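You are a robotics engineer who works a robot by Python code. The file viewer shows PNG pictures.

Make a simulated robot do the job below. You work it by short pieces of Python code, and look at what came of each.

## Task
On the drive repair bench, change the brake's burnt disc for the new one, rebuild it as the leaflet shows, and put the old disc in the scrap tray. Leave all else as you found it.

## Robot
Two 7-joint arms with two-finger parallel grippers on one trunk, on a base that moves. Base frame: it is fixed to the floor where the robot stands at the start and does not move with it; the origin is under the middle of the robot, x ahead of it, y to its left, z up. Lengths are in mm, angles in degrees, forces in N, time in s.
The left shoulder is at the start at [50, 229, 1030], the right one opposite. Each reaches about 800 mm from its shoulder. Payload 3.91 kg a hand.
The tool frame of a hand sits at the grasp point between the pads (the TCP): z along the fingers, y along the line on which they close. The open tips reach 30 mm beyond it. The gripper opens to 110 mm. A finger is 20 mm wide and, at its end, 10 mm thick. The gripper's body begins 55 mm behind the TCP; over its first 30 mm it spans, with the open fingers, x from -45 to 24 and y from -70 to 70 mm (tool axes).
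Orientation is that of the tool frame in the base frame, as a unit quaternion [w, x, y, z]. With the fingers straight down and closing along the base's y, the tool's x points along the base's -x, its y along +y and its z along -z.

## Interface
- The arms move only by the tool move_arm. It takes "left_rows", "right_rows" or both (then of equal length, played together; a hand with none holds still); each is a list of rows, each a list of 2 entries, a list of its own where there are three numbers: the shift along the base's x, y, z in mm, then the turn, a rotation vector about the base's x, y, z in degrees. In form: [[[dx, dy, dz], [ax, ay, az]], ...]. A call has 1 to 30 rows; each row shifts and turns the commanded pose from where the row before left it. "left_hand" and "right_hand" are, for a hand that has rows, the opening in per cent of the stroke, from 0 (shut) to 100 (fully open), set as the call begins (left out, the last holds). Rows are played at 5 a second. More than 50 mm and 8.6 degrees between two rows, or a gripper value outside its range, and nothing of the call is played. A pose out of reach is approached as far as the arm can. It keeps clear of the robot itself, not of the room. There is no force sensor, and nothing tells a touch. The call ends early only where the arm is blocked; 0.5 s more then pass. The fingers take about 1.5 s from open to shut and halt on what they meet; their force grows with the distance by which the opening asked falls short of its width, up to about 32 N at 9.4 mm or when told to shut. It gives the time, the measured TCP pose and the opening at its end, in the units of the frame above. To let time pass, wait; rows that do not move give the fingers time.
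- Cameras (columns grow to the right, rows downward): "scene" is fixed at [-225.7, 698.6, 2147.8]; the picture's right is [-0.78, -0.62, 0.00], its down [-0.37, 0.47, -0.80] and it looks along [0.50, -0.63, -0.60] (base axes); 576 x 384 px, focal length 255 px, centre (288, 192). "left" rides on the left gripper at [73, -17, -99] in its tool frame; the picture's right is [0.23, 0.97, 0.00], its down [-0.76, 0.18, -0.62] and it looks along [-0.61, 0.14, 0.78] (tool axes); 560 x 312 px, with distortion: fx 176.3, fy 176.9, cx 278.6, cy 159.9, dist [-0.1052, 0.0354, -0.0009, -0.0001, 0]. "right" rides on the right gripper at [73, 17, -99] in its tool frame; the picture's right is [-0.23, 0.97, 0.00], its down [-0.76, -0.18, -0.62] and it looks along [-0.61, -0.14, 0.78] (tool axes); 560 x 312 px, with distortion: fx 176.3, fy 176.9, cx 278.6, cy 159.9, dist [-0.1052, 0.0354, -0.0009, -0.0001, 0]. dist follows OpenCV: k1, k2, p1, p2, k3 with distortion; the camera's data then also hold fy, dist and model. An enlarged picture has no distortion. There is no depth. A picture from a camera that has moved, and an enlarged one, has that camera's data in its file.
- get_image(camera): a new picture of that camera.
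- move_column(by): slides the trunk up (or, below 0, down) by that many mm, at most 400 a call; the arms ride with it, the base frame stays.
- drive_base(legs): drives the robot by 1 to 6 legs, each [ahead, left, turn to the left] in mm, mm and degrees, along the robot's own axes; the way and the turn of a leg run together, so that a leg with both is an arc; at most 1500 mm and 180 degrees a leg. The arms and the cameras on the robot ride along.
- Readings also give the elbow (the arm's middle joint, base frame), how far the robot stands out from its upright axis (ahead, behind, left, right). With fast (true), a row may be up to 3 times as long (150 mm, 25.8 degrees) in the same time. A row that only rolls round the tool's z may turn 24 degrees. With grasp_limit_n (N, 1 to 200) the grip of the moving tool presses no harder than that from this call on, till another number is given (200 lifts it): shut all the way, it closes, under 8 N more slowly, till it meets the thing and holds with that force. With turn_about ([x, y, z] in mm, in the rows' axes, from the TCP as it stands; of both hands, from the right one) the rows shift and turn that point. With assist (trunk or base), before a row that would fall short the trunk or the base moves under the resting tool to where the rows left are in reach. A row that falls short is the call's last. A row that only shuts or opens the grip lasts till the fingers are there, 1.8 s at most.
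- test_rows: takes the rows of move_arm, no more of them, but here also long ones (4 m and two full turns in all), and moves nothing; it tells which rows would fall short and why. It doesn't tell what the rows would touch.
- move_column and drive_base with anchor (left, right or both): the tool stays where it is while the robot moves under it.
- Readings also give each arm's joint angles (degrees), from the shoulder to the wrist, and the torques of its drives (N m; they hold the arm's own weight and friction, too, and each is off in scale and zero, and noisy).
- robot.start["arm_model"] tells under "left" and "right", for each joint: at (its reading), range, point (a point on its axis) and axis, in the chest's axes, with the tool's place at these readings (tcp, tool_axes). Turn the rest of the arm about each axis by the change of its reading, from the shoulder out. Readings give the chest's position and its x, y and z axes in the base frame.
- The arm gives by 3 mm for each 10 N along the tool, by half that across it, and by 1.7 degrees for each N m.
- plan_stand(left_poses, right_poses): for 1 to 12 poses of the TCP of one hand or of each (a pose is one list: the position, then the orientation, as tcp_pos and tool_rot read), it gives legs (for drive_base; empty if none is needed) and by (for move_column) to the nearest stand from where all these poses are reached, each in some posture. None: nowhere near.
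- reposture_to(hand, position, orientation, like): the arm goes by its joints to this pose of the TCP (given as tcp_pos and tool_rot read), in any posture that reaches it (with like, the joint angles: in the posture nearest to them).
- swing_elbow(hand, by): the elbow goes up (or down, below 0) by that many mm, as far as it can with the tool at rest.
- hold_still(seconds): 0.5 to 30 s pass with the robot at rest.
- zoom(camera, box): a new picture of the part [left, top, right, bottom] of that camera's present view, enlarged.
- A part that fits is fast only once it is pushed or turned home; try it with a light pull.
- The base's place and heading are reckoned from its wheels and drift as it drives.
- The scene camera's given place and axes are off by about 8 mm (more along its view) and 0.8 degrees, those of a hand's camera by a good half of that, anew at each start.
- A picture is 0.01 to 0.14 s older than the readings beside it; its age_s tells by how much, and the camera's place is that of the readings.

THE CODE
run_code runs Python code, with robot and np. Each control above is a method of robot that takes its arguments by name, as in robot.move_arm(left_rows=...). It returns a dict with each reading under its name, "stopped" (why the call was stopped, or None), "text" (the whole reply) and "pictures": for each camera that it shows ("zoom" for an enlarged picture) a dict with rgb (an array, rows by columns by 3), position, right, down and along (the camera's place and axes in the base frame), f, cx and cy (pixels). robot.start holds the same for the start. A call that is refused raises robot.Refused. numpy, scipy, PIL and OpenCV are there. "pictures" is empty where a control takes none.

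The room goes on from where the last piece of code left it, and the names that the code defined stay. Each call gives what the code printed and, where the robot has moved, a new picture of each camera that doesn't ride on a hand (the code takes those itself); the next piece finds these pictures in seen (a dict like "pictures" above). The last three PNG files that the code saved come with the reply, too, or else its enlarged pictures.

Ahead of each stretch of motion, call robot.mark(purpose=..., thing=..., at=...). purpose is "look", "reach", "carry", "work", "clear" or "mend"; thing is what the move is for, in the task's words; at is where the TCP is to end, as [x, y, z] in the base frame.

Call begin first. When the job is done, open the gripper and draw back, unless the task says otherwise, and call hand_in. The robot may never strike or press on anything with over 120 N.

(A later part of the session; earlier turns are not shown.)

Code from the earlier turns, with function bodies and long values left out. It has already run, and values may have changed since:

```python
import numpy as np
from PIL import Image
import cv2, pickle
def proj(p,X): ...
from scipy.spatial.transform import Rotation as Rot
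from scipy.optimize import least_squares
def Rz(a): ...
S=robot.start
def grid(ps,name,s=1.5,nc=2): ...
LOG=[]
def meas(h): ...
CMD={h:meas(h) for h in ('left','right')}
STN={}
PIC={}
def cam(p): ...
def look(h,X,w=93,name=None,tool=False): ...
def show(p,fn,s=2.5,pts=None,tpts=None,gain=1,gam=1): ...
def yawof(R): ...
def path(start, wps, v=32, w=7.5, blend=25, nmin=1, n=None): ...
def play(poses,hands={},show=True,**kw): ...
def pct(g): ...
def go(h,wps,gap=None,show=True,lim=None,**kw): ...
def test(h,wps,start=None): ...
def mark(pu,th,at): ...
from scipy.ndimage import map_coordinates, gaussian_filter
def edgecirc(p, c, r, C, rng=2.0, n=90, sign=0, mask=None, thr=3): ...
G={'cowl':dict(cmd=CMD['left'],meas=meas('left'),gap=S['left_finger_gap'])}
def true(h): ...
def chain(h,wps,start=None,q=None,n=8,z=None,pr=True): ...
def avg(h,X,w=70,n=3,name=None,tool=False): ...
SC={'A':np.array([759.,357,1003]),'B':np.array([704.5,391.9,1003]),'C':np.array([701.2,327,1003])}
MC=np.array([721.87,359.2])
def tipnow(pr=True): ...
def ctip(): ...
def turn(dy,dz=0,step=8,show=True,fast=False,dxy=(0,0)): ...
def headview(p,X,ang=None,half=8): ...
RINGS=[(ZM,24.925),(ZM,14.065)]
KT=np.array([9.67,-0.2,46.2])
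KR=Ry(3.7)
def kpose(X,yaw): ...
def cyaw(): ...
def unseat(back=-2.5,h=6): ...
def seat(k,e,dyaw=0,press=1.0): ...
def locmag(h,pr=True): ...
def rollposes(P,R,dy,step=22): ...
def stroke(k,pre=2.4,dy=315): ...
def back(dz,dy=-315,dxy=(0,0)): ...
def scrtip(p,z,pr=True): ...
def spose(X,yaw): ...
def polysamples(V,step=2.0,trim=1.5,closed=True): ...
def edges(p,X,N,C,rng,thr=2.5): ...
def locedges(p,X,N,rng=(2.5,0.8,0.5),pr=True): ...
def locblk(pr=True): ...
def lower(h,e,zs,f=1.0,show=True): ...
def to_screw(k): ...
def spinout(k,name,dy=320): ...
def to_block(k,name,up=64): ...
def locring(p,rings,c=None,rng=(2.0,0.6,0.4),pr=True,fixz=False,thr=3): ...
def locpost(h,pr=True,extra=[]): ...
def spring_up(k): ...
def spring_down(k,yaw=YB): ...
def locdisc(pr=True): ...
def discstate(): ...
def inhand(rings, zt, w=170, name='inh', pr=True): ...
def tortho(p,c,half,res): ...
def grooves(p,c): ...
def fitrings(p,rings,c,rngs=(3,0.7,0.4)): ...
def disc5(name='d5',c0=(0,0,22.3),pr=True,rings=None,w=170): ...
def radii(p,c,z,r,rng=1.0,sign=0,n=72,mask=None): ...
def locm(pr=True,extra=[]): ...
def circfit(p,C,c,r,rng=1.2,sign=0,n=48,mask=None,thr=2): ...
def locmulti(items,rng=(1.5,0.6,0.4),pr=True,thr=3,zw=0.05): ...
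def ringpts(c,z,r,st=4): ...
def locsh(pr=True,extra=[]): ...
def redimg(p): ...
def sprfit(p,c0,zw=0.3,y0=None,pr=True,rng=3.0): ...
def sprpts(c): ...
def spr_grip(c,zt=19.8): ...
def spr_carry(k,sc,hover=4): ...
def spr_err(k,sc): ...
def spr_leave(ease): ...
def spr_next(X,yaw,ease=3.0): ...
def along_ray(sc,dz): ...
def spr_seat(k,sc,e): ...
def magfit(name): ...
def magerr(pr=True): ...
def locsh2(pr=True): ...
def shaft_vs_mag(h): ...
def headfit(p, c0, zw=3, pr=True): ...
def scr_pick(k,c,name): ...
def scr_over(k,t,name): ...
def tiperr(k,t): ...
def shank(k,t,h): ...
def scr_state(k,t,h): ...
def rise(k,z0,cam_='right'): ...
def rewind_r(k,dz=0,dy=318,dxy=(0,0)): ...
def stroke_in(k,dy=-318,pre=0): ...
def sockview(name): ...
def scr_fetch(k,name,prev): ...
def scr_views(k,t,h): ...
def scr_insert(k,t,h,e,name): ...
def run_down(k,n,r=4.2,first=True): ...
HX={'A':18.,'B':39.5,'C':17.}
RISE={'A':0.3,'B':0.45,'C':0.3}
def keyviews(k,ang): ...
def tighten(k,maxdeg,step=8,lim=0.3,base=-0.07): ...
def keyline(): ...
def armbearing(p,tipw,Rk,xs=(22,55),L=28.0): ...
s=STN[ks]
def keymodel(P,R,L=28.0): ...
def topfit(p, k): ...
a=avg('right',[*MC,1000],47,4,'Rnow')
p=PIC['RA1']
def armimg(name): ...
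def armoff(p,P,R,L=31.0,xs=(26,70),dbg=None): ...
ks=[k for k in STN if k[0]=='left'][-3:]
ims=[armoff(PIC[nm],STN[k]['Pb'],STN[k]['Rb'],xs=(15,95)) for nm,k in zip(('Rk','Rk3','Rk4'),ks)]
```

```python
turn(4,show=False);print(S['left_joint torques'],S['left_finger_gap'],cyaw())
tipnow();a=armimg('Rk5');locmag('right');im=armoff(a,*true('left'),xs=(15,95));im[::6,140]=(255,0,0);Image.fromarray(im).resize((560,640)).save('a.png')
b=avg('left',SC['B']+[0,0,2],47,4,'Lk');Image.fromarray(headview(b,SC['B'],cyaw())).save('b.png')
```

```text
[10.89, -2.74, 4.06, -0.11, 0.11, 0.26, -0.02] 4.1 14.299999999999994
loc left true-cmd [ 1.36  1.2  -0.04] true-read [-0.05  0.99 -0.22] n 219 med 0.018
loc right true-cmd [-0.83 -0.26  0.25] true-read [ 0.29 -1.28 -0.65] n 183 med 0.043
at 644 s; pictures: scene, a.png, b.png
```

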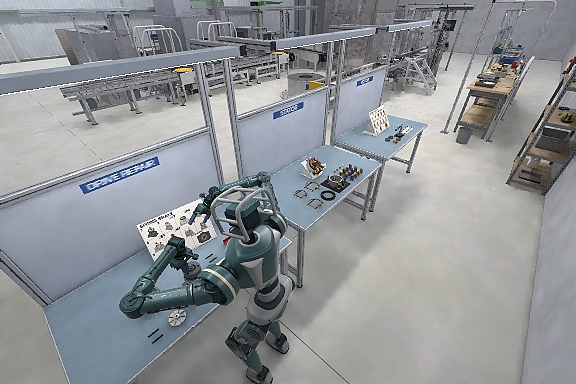

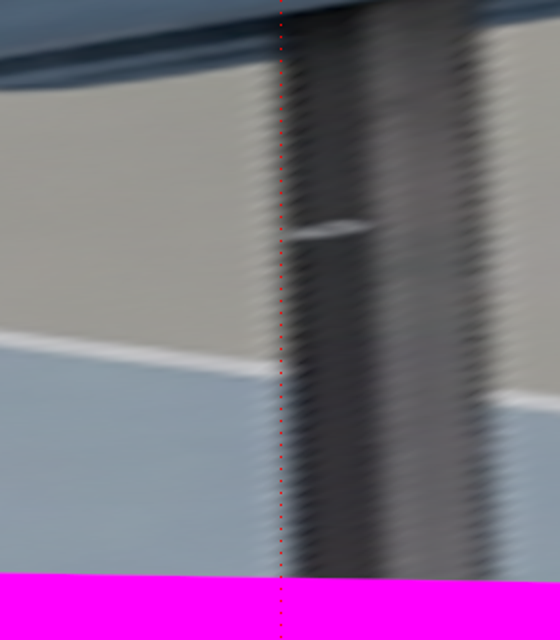

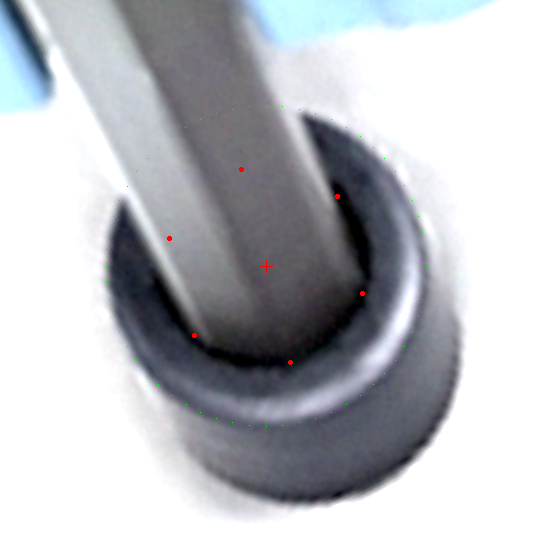

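```python
def lagpads(name='Rk5'):
    tipnow(False);locmag('right',False);a=armimg(name);im=armoff(a,*true('left'),xs=(26,80)).astype(float).mean(2)
    xs=[];ys=[]
    for i in range(0,im.shape[0],4):
        r=gaussian_filter(im[i:i+4].mean(0),2);g=np.gradient(r);j=np.argmin(g[60:220])+60
        if g[j]<-1.5 and r[j+15]<95: xs.append(i*0.25);ys.append(j*0.1)
    if len(xs)<8: return np.nan
    so=least_squares(lambda x:x[0]*np.array(xs)+x[1]-ys,[0,np.median(ys)],loss='cauchy',f_scale=0.2);return round(np.degrees(so.x[0]),1)
print(lagpads())
for i in range(5):
    turn(-8 if i==0 else -5,dz=-0.02,show=False);tq=S['left_joint torques']
    lp=lagpads();print('yaw',round(cyaw(),1),'tq7',round(tq[6]+0.07,2),tq[4:6],'gap',S['left_finger_gap'],'pad lag',lp,'tip',tipnow(False)-SC['B'])
    if tq[6]+0.07<-0.6 or S['left_finger_gap']>4.9 or lp>4.5: break
```

```text
0.7
yaw 6.3 tq7 -0.45 [0.21, 0.19] gap 4.2 pad lag 3.1 tip [ 0.58  0.28 -3.04]
yaw 1.3 tq7 -0.49 [0.15, 0.47] gap 4.9 pad lag 3.0 tip [ 0.7   0.22 -3.77]
yaw -3.7 tq7 -0.58 [-0.04, 0.56] gap 4.8 pad lag 3.7 tip [ 0.51  0.33 -3.27]
yaw -8.7 tq7 -0.6 [0.27, 0.5] gap 4.8 pad lag 4.3 tip [ 0.63  0.49 -3.36]
at 646 s; pictures: scene, 1694_zoom.png, 1695_zoom.png, 1697_zoom.png
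```

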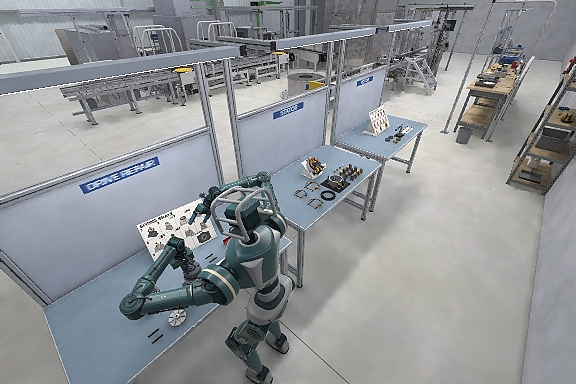

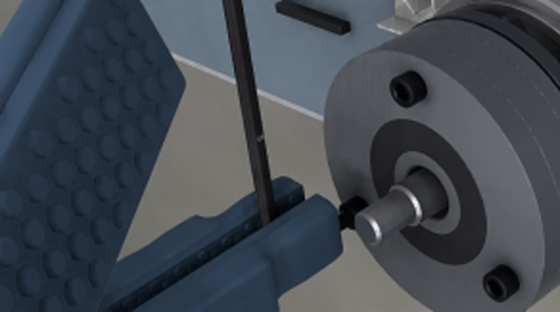

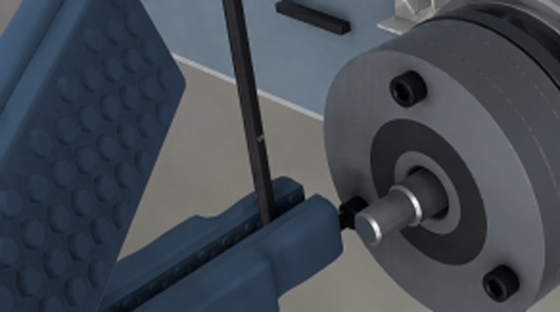

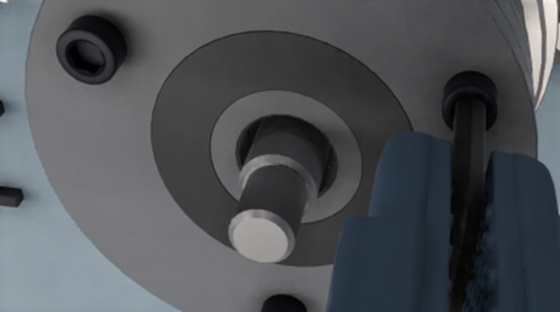

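```python
X=ctip();R=CMD['left'][1]
play({'left':[(X-Rz(a)@R@KT,Rz(a)@R) for a in (3.5,6.0)]},show=False);print(S['left_joint torques'],S['left_finger_gap'])
unseat(back=0,h=8.5)
print(tipnow()-SC['B'],S['left_finger_gap'],cyaw(),lagpads())
RISE['B']=0
keyviews('B',cyaw())
```

```text
[10.6, -3.62, 4.08, -0.45, 0.16, 0.0, -0.04] 4.5
loc left true-cmd [ 2.61 -0.09  1.27] true-read [-0.25 -1.1   1.  ] n 204 med 0.028
[ 1.49 -1.39  6.17] 4.5 -2.700000000000003 1.2
at 648 s; pictures: scene, a.png, b.png
```

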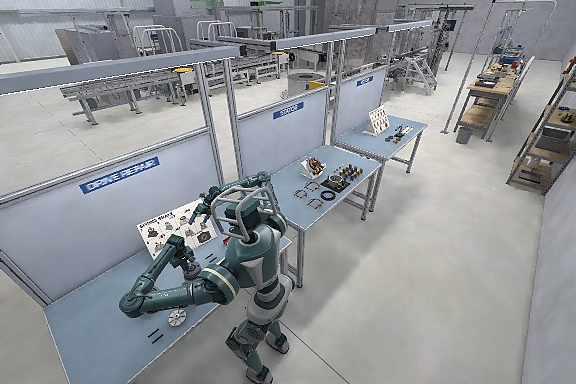

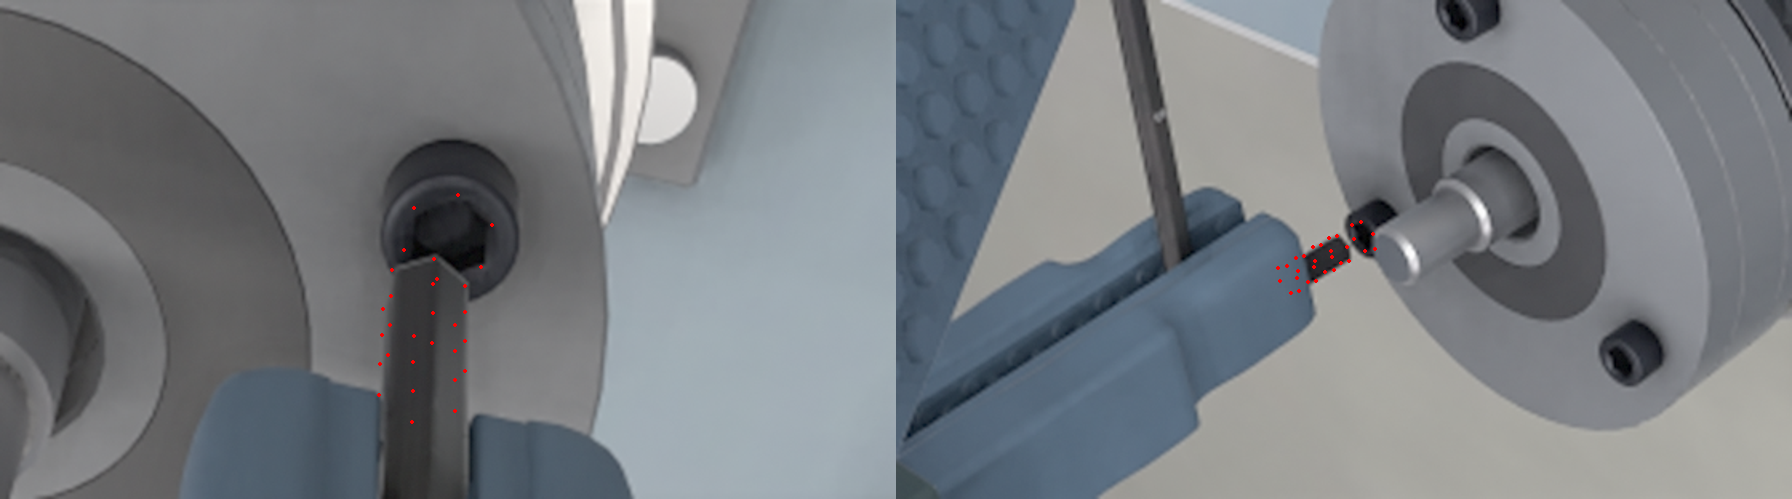

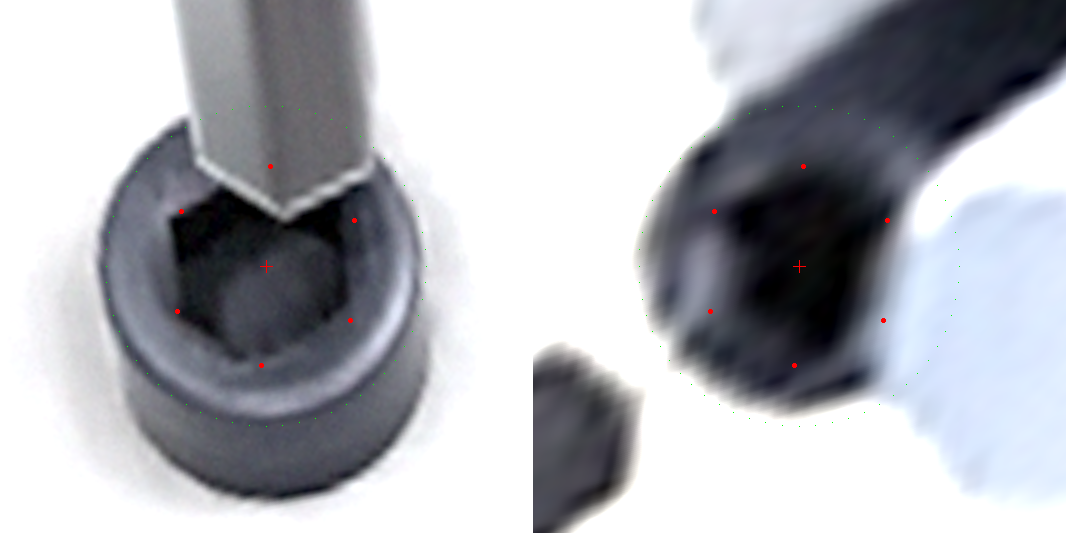

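```python
def key_over(k,y,hover=4.5):
    X0=ctip();y0=cyaw();X1=SC[k]+[0,0,RISE[k]+hover]+[-1.0,-1.0,0.2]
    m=(X0+X1)/2;v=m[:2]-MC;m[:2]=MC+v/np.linalg.norm(v)*27;m[2]=1017
    mark('work','screws (tighten with the hex key)',kpose(X1,y)[0])
    w=[kpose([X0[0],X0[1],1015],y0)+(10,),kpose(m,(y0+y)/2),kpose([X1[0],X1[1],1015],y),kpose(X1,y)+(7,)]
    q,em,mm=chain('left',w,pr=False);assert em<1 and mm>2
    go('left',w,v=20,blend=5)
    e=tipnow()-SC[k]-[0,0,RISE[k]];print('e',e,'key yaw',yawof(true('left')[1]@KR));locmag('right',False)
    keyviews(k,HX[k]);return e
RISE['A']=0.1;RISE['C']=0.2
e=key_over('A',17.3)
```

```text
t650.1 left P[ 765.5  359.1 1053.3] err[ 1.16  0.4  -0.53] rerr[0.22 0.14 0.09] yaw17.4 gap4.5 q[91.4, 35.4, -83.1, 112.0, 90.2, -96.4, 83.7] tq[12.26, -2.29, 4.28, -0.18, -0.05, 0.04, -0.13] cz1198.6
loc left true-cmd [1.55 0.54 0.39] true-read [0.88 0.26 0.49] n 218 med 0.024
e [ 0.48 -0.3   5.09] key yaw 17.329828568584986
at 650 s; pictures: scene, a.png, b.png
```

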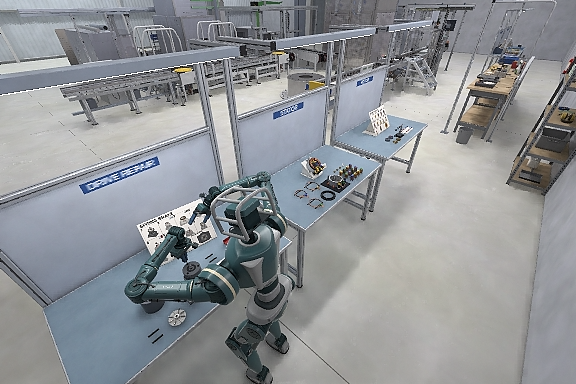

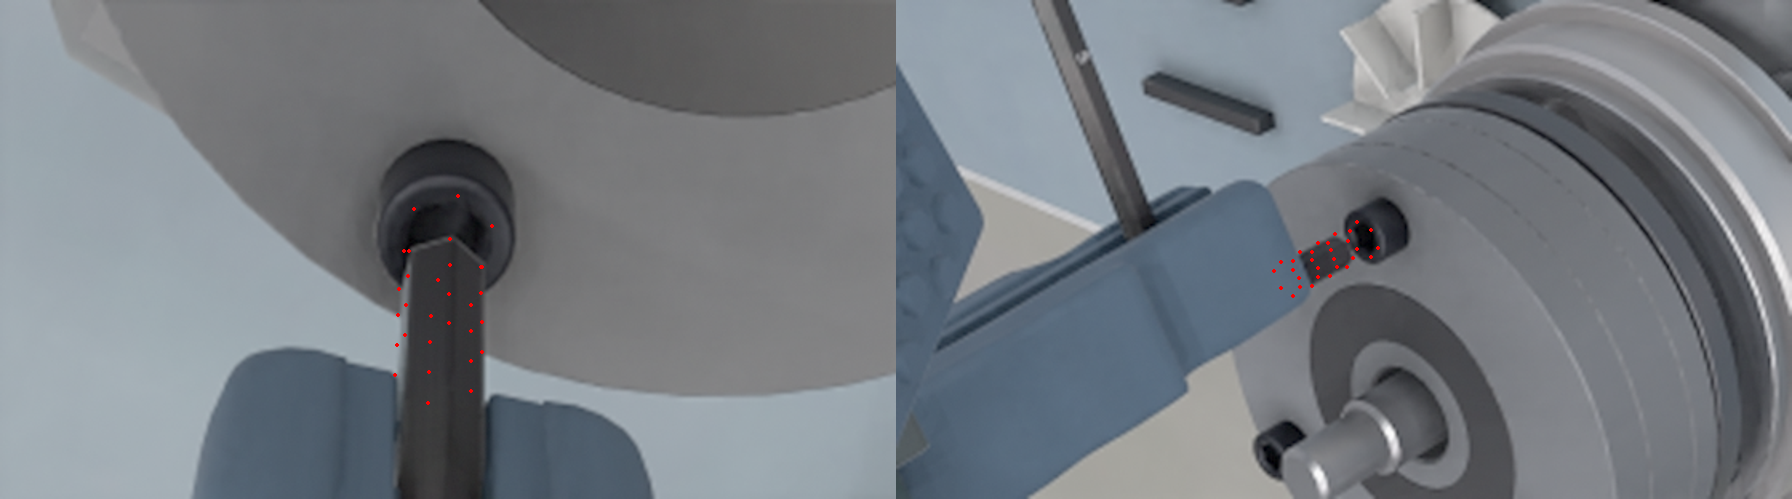

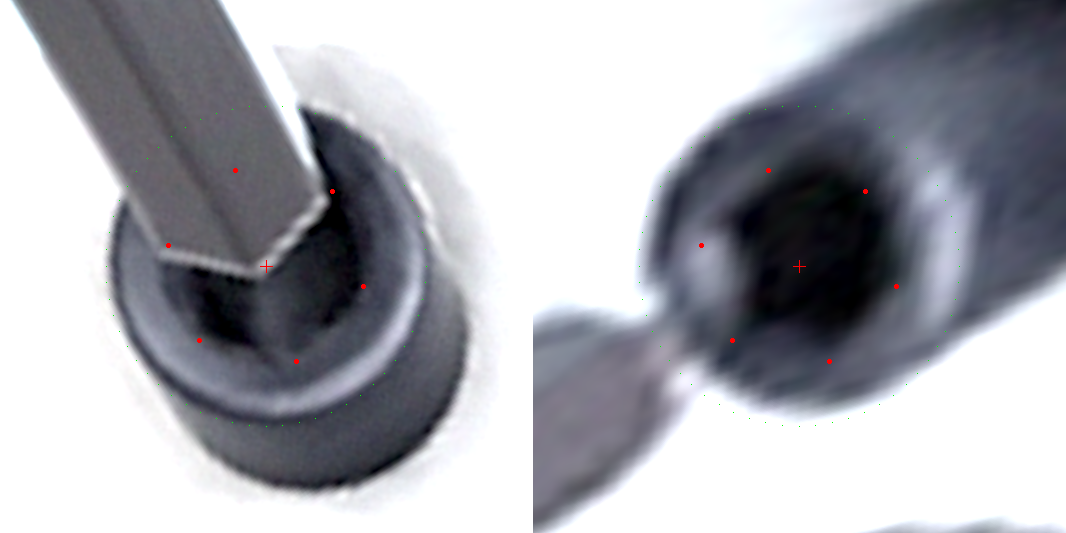

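```python
def tighten2(k,maxdeg=200,T=0.55):
    tot=0;tq=0
    while tot<maxdeg:
        step=16 if (tq<0.2 and tot>0) else (12 if tq<0.38 else 6)
        turn(-step,dz=-step/360,show=False);tot+=step
        tq=-(S['left_joint torques'][6]+0.07)
        print(tot,'yaw',round(cyaw(),1),'tq7',round(tq,2),S['left_joint torques'][4:6],'gap',S['left_finger_gap'])
        if S['stopped'] or tq>T or S['left_finger_gap']>5.1: break
    print('tip',tipnow(False)-SC[k])
e2=seat('A',e*[0.8,0.8,1],press=1.2)
assert e2[2]<-2.4
tighten2('A',110)
```

```text
seated A [ 0.45  0.05 -3.06] tq [11.72, -3.2, 3.68, -0.73, 0.03, -0.21, -0.13]
12 yaw 5.3 tq7 0.27 [-0.11, -0.2] gap 4.2
24 yaw -6.7 tq7 0.4 [0.26, -0.27] gap 4.3
30 yaw -12.7 tq7 0.48 [0.17, -0.19] gap 4.3
36 yaw -18.7 tq7 0.53 [0.0, -0.11] gap 4.6
42 yaw -24.7 tq7 0.58 [-0.12, -0.29] gap 4.9
tip [ 0.47 -0.   -3.55]
at 655 s; pictures: scene, 1735_zoom.png, 1742_zoom.png
```

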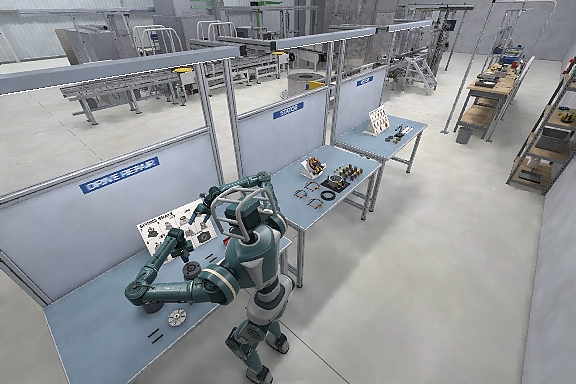

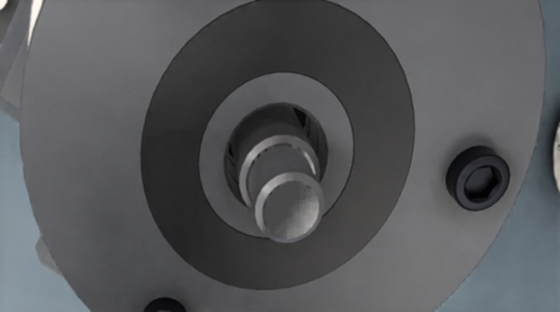

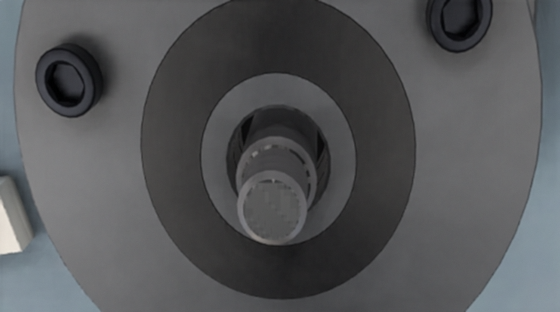

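```python
def key_out():
    X=ctip();R=CMD['left'][1]
    ps=[(X-Rz(a)@R@KT,Rz(a)@R) for a in (3.5,6.0)];R=Rz(6)@R
    ps+=[(X+[0,0,z]-R@KT,R) for z in (0.3,1.4,2.7,4.2,6,8.5)]
    play({'left':ps},show=False)
    tp=tipnow(False);print('out',tp,S['left_finger_gap'],cyaw());return tp
key_out();RISE['A']=0
b=avg('left',SC['A']+[0,0,2],47,3,'Lk');vA=headview(b,SC['A'],cyaw());Image.fromarray(vA).save('c.png')
e=key_over('C',-43.7)
```

```text
out [ 758.44  357.57 1006.03] 4.4 -18.7
t658.3 left P[ 707.1  322.5 1054.2] err[1.15 0.04 0.27] rerr[-0.15 -0.07  0.12] yaw-43.6 gap4.4 q[90.6, 35.0, -81.4, 123.3, 93.3, -94.0, 34.8] tq[11.2, -2.23, 3.85, -0.73, -0.12, 0.11, -0.06] cz1199.0
loc left true-cmd [1.3  0.61 1.13] true-read [0.65 0.31 0.37] n 226 med 0.026
e [ 0.26 -0.52  5.82] key yaw -43.5385204423699
at 658 s; pictures: scene, c.png, a.png, b.png
```

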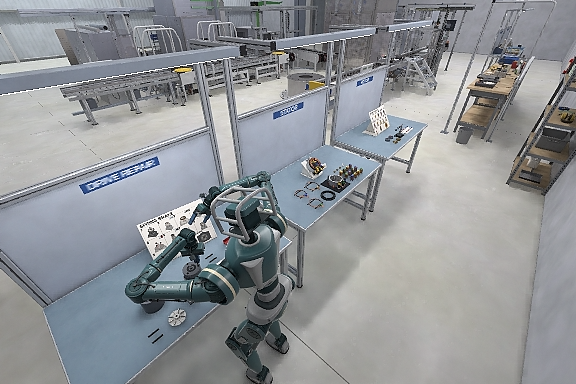

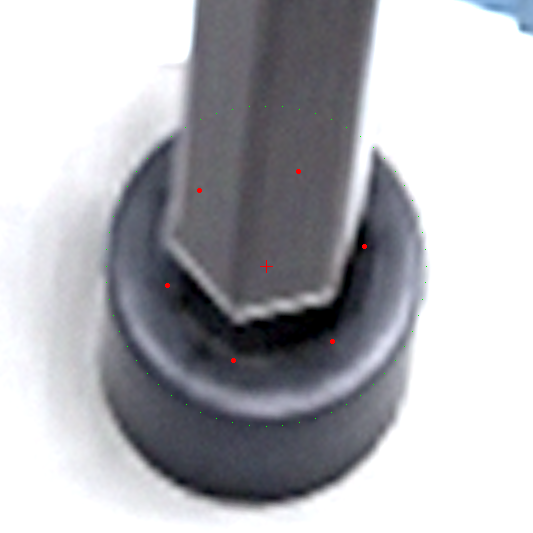

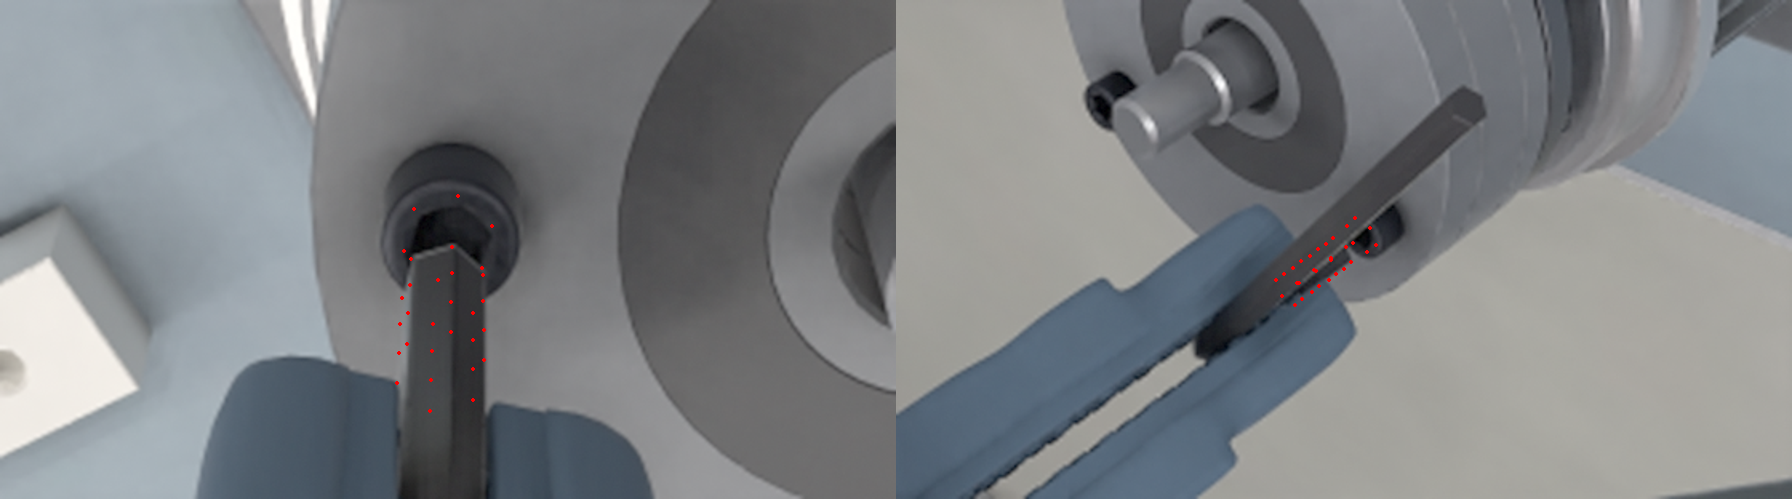

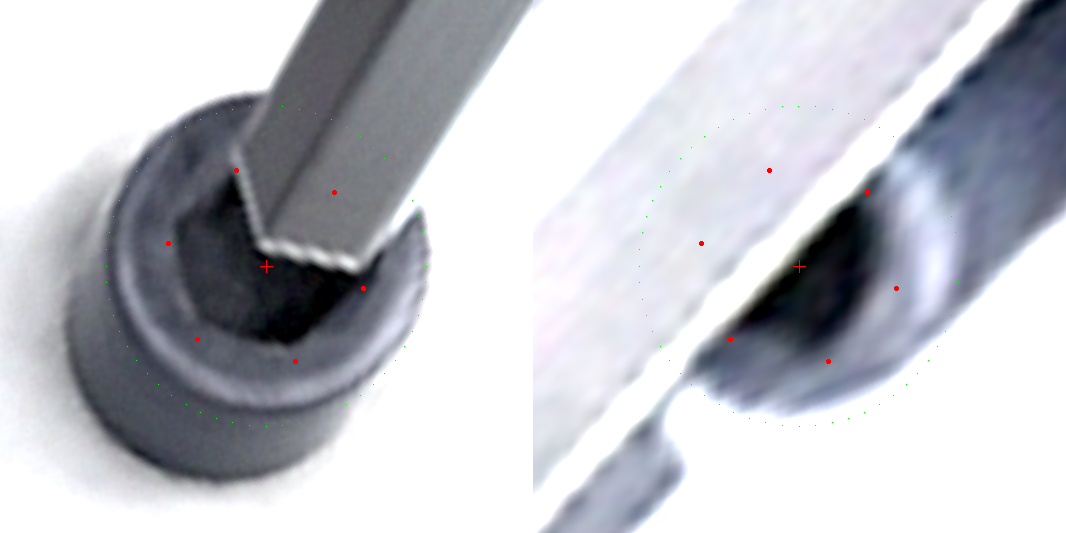

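```python
SC['C'][:2]+=[0.45,0];e=e-[0.45,0,0]
e2=seat('C',e*[0.8,0.8,1],press=1.2)
assert e2[2]<-2.4
tighten2('C',140)
```

```text
seated C [-0.08 -0.23 -3.  ] tq [9.8, -2.03, 2.69, -1.04, -0.45, -0.13, -0.11]
12 yaw -55.7 tq7 0.04 [-0.32, -0.22] gap 4.4
28 yaw -71.7 tq7 0.05 [-0.19, 0.03] gap 4.4
44 yaw -87.7 tq7 0.07 [-0.31, -0.27] gap 4.4
60 yaw -103.7 tq7 0.06 [-0.06, -0.07] gap 4.4
76 yaw -119.7 tq7 -0.06 [-0.28, -0.19] gap 4.4
92 yaw -135.7 tq7 0.04 [-0.47, -0.15] gap 4.4
108 yaw -151.7 tq7 0.03 [0.03, -0.09] gap 4.4
124 yaw -167.7 tq7 0.08 [-0.1, 0.05] gap 4.4
140 yaw -183.7 tq7 0.06 [-0.07, 0.07] gap 4.4
tip [-0.19  0.07 -3.22]
at 667 s; pictures: scene, 1767_zoom.png, 1778_zoom.png
```

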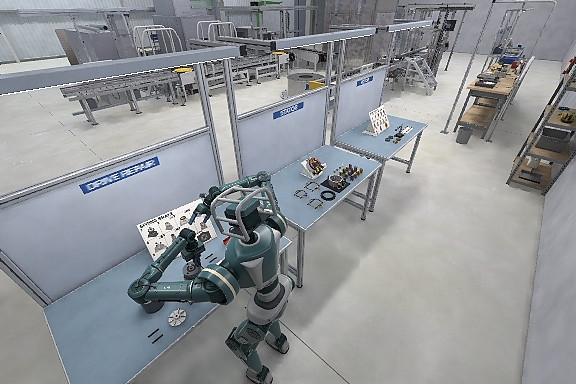

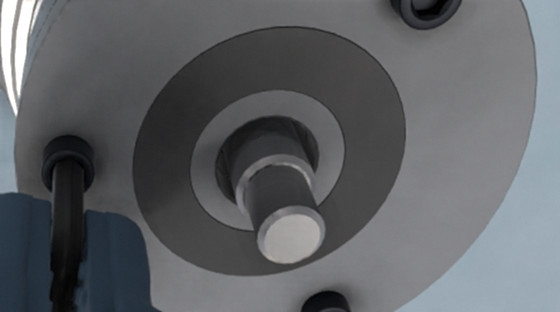

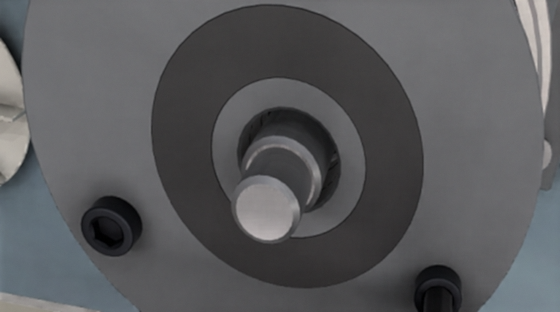

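```python
print(S['left_joint angles'])
tq=0.06
while S['left_joint angles'][6]>-160:
    step=12 if tq<0.38 else 6
    turn(-step,dz=-step/360,show=False);tq=-(S['left_joint torques'][6]+0.07)
    print('yaw',round(cyaw(),1),'q7',S['left_joint angles'][6],'tq7',round(tq,2),S['left_joint torques'][4:6],'gap',S['left_finger_gap'])
    if S['stopped'] or tq>0.55 or S['left_finger_gap']>5.1: break
print('tip',tipnow(False)-SC['C'])
locmag('right',False);a=avg('right',[*MC,1000],47,4,'Rnow');locring(a,RINGS);show(a,'a.png',2,gam=0.7)
```

```text
[86.6, 33.4, -79.0, 121.6, 95.6, -100.1, -105.0]
yaw -195.7 q7 -116.9 tq7 0.07 [-0.01, 0.1] gap 4.4
yaw -207.7 q7 -128.8 tq7 0.04 [-0.31, 0.13] gap 4.4
yaw -219.7 q7 -140.9 tq7 -0.02 [-0.18, -0.16] gap 4.4
yaw -231.7 q7 -152.6 tq7 0.05 [0.02, 0.16] gap 4.4
yaw -243.7 q7 -164.6 tq7 -0.06 [0.23, -0.01] gap 4.4
tip [ 0.04  0.08 -3.53]
loc right true-cmd [-1.61 -0.6  -0.05] true-read [-0.2  -0.26  0.2 ] n 183 med 0.037
at 671 s; pictures: scene, a.png
```

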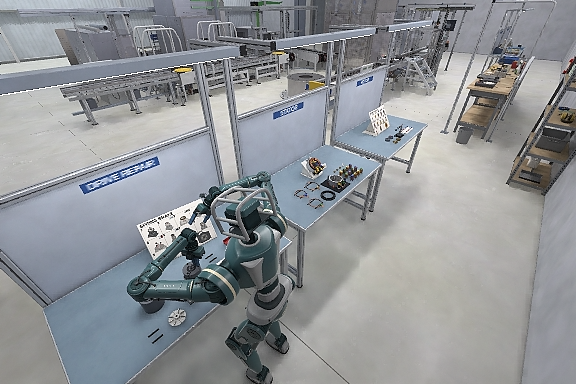

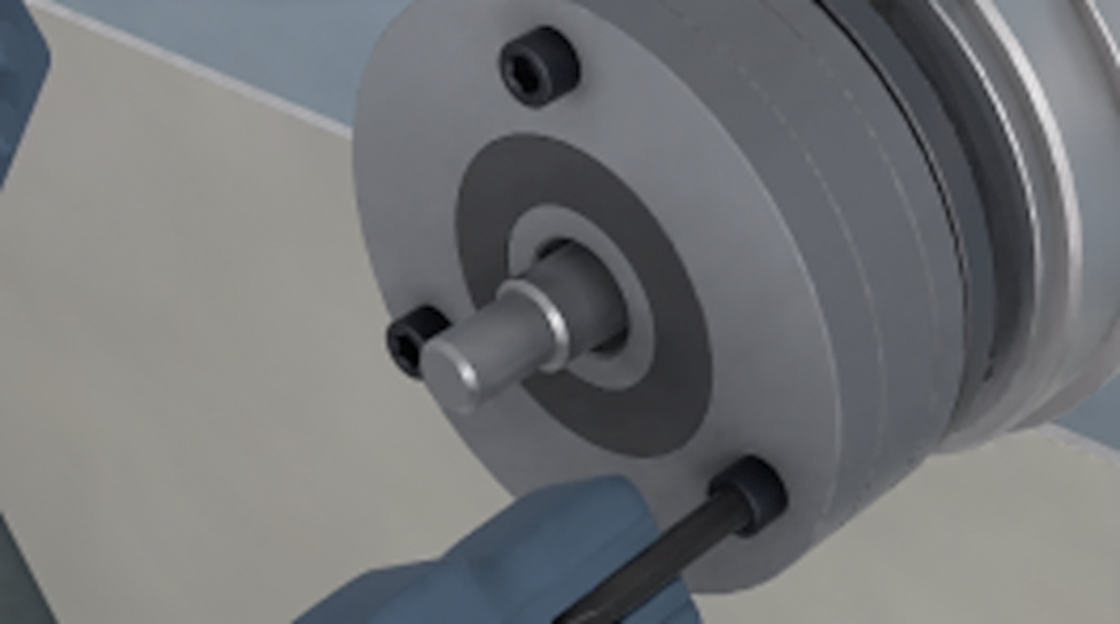

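```python
X=ctip();R=Rz(1.5)@CMD['left'][1]
play({'left':[(X+[0,0,z]-R@KT,R) for z in (0.3,1.4,2.7,4.2,6,8.5)]},show=False)
tp=tipnow(False);print('out',tp-SC['C'],S['left_finger_gap'],cyaw())
assert tp[2]-SC['C'][2]>2
RISE['C']=-0.15;HX['C']=cyaw()+1+180
X=ctip();R=CMD['left'][1];X1=SC['C']+[-0.9,-0.5,4.0]
n=10;w_=np.ones(n);w_[0]=w_[-1]=.5;s_=np.cumsum(w_)/w_.sum()
play({'left':[(X+(X1-X)*f-Rz(180*f)@R@KT,Rz(180*f)@R) for f in s_]},fast=True)
e=tipnow()-SC['C']-[0,0,RISE['C']];print('e',e,'key yaw',yawof(true('left')[1]@KR));locmag('right',False)
keyviews('C',HX['C'])
```

```text
out [ 0.44 -0.49  3.02] 4.4 -242.2
t675.0 left P[ 705.4  322.  1054.2] err[0.57 0.39 1.17] rerr[ 0.04 -0.07  0.2 ] yaw-62.0 gap4.4 q[96.5, 35.5, -87.7, 123.0, 96.8, -88.7, 15.5] tq[11.5, -3.24, 3.79, -0.77, -0.09, 0.03, -0.1] cz1197.4
loc left true-cmd [1.01 0.52 0.2 ] true-read [0.74 0.5  0.09] n 225 med 0.021
e [0.11 0.14 4.36] key yaw -62.1002712156423
at 675 s; pictures: scene, a.png, b.png
```

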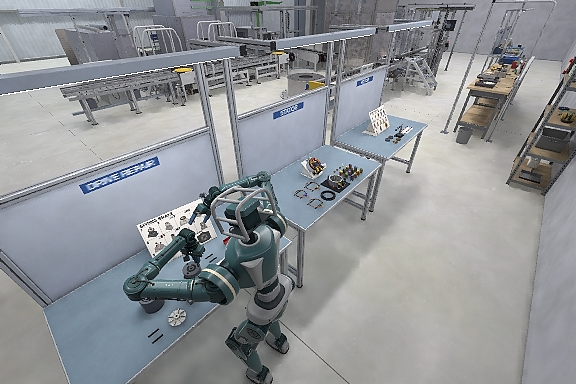

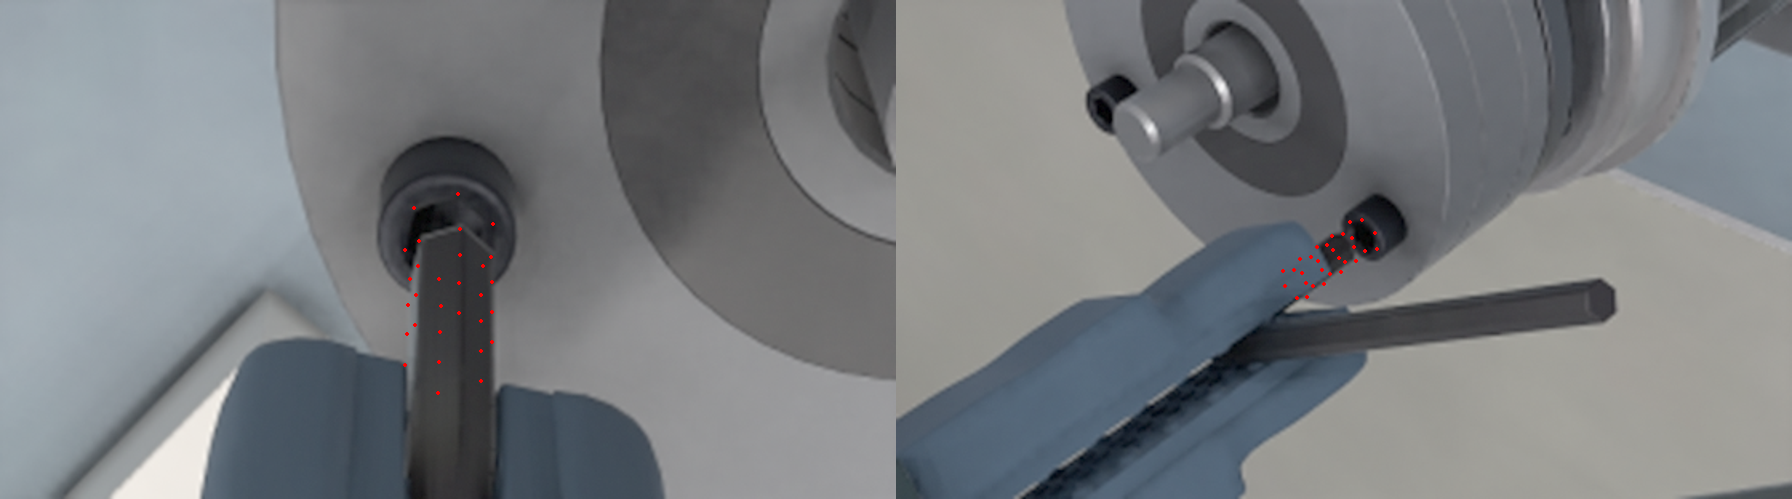

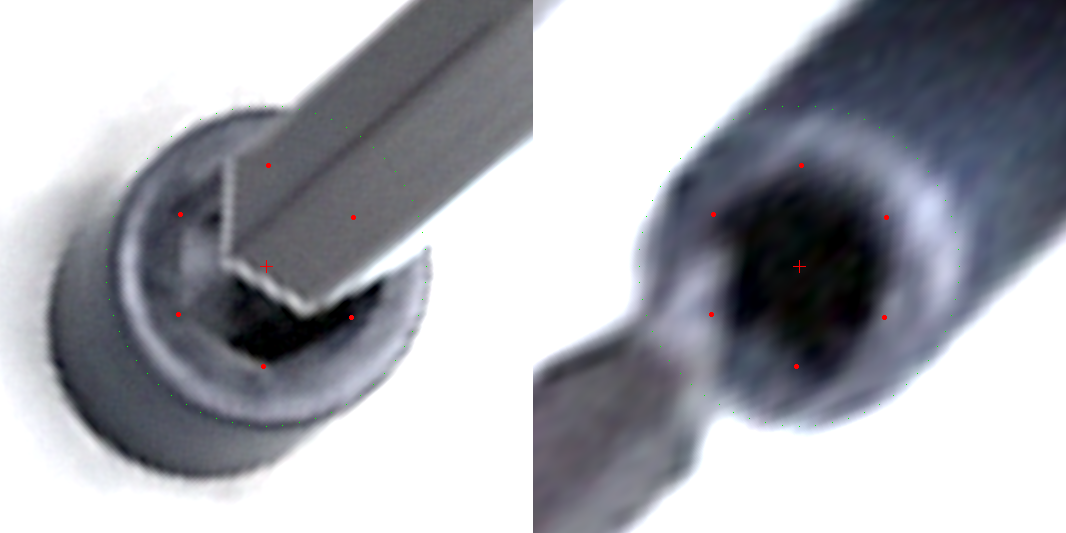

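```python
e2=seat('C',(e+[0,0.2,0])*[0.8,0.8,1],press=1.2)
assert e2[2]<-2.4
tighten2('C',165)
```

```text
seated C [-0.05 -0.2  -3.15] tq [10.52, -3.09, 3.29, -0.87, -0.2, 0.01, -0.09]
12 yaw -74.2 tq7 0.05 [0.09, 0.11] gap 4.4
28 yaw -90.2 tq7 0.15 [0.08, 0.27] gap 4.4
44 yaw -106.2 tq7 0.31 [-0.26, -0.17] gap 4.5
56 yaw -118.2 tq7 0.42 [0.4, -0.07] gap 4.6
62 yaw -124.2 tq7 0.5 [0.0, -0.08] gap 4.5
68 yaw -130.2 tq7 0.55 [-0.18, -0.11] gap 4.5
74 yaw -136.2 tq7 0.64 [-0.2, -0.07] gap 4.8
tip [-0.23 -0.26 -3.72]
at 681 s; pictures: scene, 1814_zoom.png, 1823_zoom.png
```

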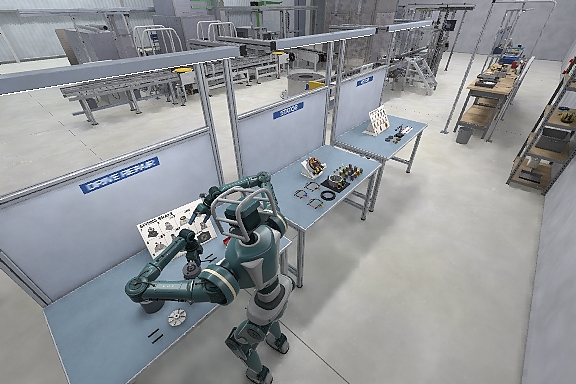

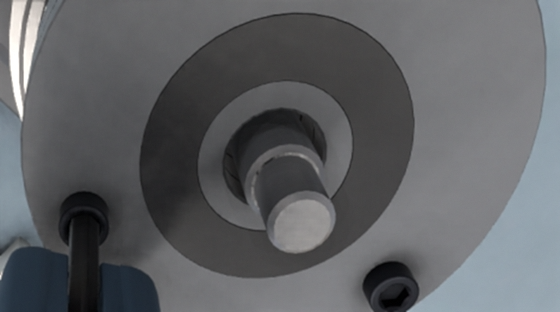

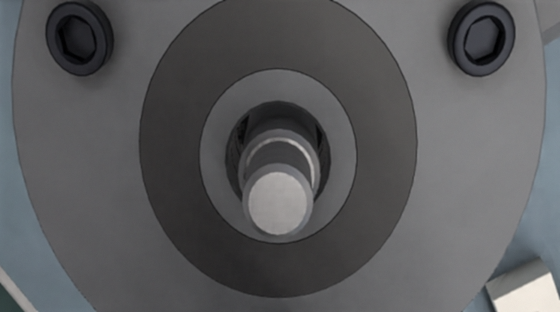

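```python
tp=key_out();RISE['C']=-0.2
assert tp[2]>1004
locmag('right',False);keyviews('C',cyaw()+1)
PR,RR=G['ho']['R'];PL,RL=G['ho']['L'];BL=KT-KR@np.array([0,0,32.]);print(BL)
BW=PR+RR@np.array([-56.5,0,23.]);print(BW,RL.T@(BW-PL))
RL2=RL@KR.T;PL2=BW-RL2@BL;print(PL2,PL)
P0,R0_=CMD['left']
def slerp(Ra,Rb,f): return Rot.from_rotvec(f*Rot.from_matrix(Rb@Ra.T).as_rotvec()).as_matrix()@Ra
wl=[(P0+[0,0,28],R0_,16),(np.array([745,325,1105.]),slerp(R0_,RL2,0.45)),(PL2-RL2[:,2]*45+[-10,0,0],RL2),(PL2,RL2,18)]
chain('left',wl);test('left',wl)
print([ (l['time'],l['left_joint angles'],l['right_joint angles']) for l in LOG if 44<l['time']<54])
```

```text
out [ 702.5   327.59 1006.27] 4.4 -130.2
[ 7.6  -0.2  14.27]
[ 831.21  214.41 1061.2 ] [ 8.6  0.6 13.5]
[ 835.23  226.44 1071.23] [ 837.11  224.97 1071.7 ]
[102.  35. -88. 121. 106. -91. -54.] err 0.0 margin 22 elbow [ 615.24  617.67 1251.56]
[ 97.  43. -86. 106. 124. -79. -26.] err 0.0 margin 25 elbow [ 588.7   648.71 1224.94]
[ 94.  44. -95. 110. 120. -35.  34.] err 0.0 margin 34 elbow [ 586.18  652.16 1211.52]
[ 93.  36. -97. 104. 117. -31.  36.] err 0.0 margin 35 elbow [ 617.51  622.76 1204.08]
every row is in reach
[(44.5, [72.7, 73.0, -96.4, 123.3, 72.8, -73.8, 40.5], [78.8, 41.1, -67.0, 107.3, -97.1, 68.1, 68.8]), (46.9, [95.8, 41.7, -83.1, 116.0, 98.7, -97.6, 63.3], [78.8, 41.1, -67.1, 107.3, -97.1, 68.1, 68.6]), (49.2, [73.6, 37.2, -67.5, 102.9, 106.5, -55.4, 38.7], [78.9, 41.0, -67.0, 107.2, -97.0, 68.2, 68.6]), (50.6, [72.6, 32.5, -71.1, 101.2, 102.2, -51.3, 40.5], [78.7, 41.1, -67.1, 107.3, -97.2, 68.0, 68.6]), (51.1, [72.7, 32.3, -70.9, 100.7, 102.4, -51.6, 40.1], [78.7, 41.1, -67.1, 107.3, -97.2, 68.0, 68.6]), (51.8, [72.6, 32.2, -70.8, 100.4, 102.7, -51.8, 39.5], [78.7, 41.1, -67.1, 107.3, -97.1, 68.0, 68.4]), (52.4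, [72.6, 32.2, -70.9, 100.4, 102.7, -51.8, 39.6], [78.7, 41.1, -67.1, 107.3, -97.3, 68.0, 68.8]), (53.6, [72.6, 32.2, -70.9, 100.4, 102.7, -51.8, 39.6], [81.9, 46.5, -62.9, 111.1, -90.9, 72.6, 68.3])]
at 683 s; pictures: scene, a.png, b.png
```

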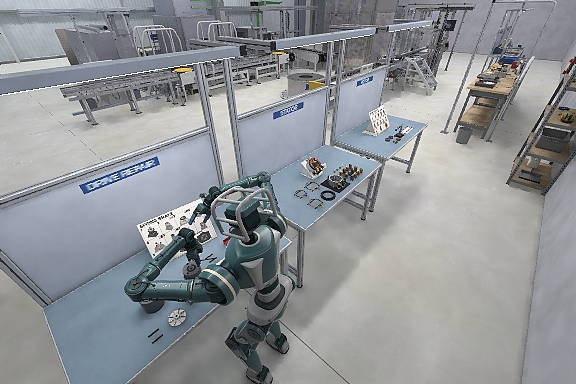

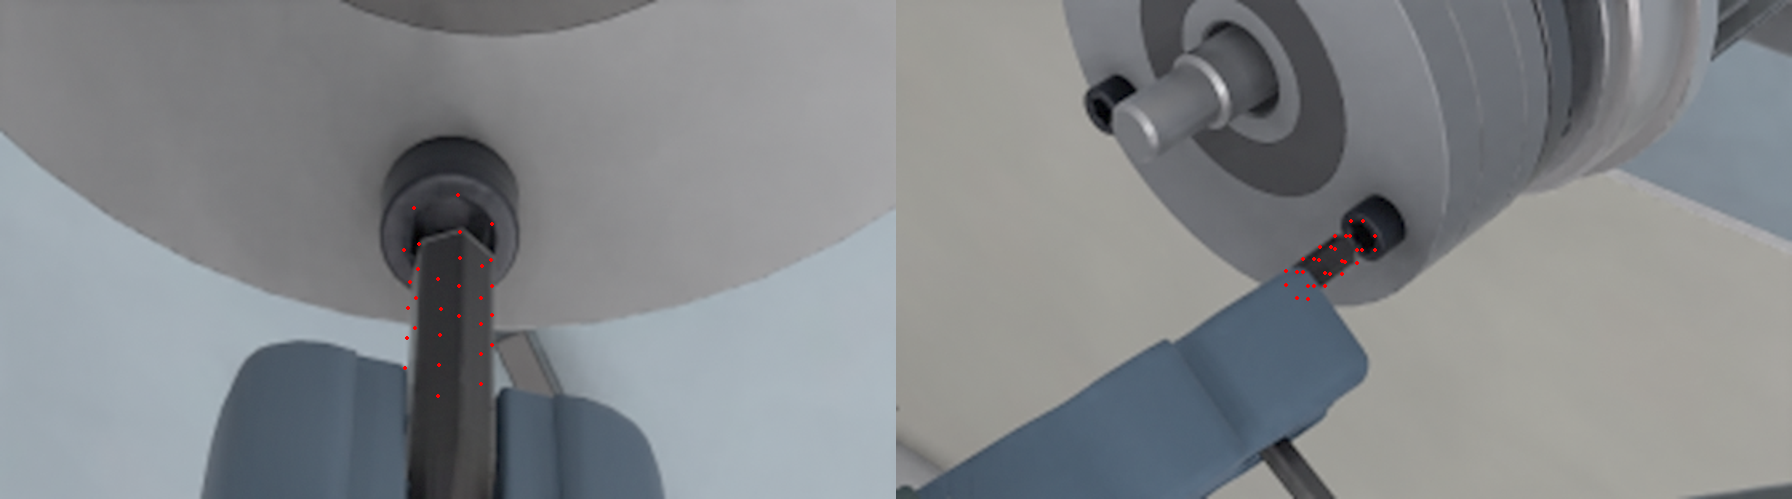

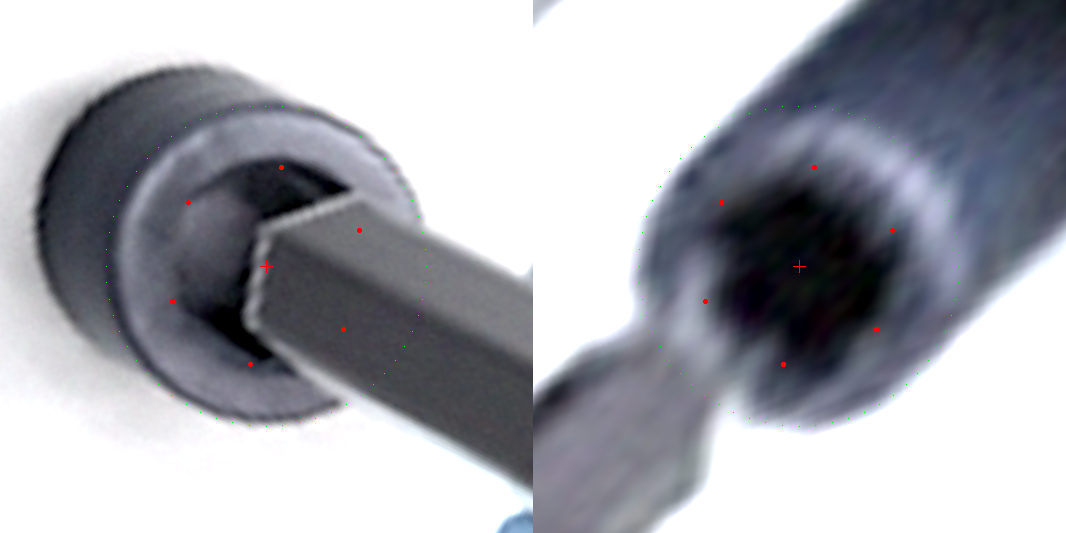

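```python
mark('carry','hex key (hand-over to put it back)',PL2)
play({'left':path(CMD['left'],wl,v=32,blend=10),'right':[CMD['right']]},{'right':pct(22)})
def keyw():
    P,R=meas('left');Rk=R@KR;tp=P+R@KT;b=tp-Rk[:,2]*32;return b,Rk
def keypts():
    b,Rk=keyw();return [b+Rk[:,2]*z for z in np.arange(0,33,4)]+[b-Rk[:,0]*x for x in np.arange(0,93,4)]
a=look('right',PR+RR@[-20,0,23],200,'hb1');b=look('left',PR+RR@[-10,0,23],120,'hb1L')
show(a,'a.png',2,pts=keypts(),gam=0.7);show(b,'b.png',2,pts=keypts(),gam=0.7)
```

```text
t688.5 left P[ 836.5  226.7 1071.5] err[1.27 0.26 0.27] rerr[ 0.24 -0.01  0.13] yaw3.2 gap4.4 q[86.6, 35.9, -89.2, 103.9, 110.6, -36.2, 39.2] tq[13.2, -2.78, 4.96, 0.18, 0.13, 0.77, -0.01] cz1193.9
t688.5 right P[ 866.5  168.7 1137.8] err[-1.3   0.2   0.25] rerr[0.05 0.11 0.2 ] yaw-179.8 gap22.6 q[114.5, 48.9, -103.0, 110.8, -73.9, 50.7, 64.9] tq[11.61, -2.11, 6.52, -1.99, -0.11, -0.63, 0.04] cz1193.9
at 689 s; pictures: scene, a.png, b.png
```

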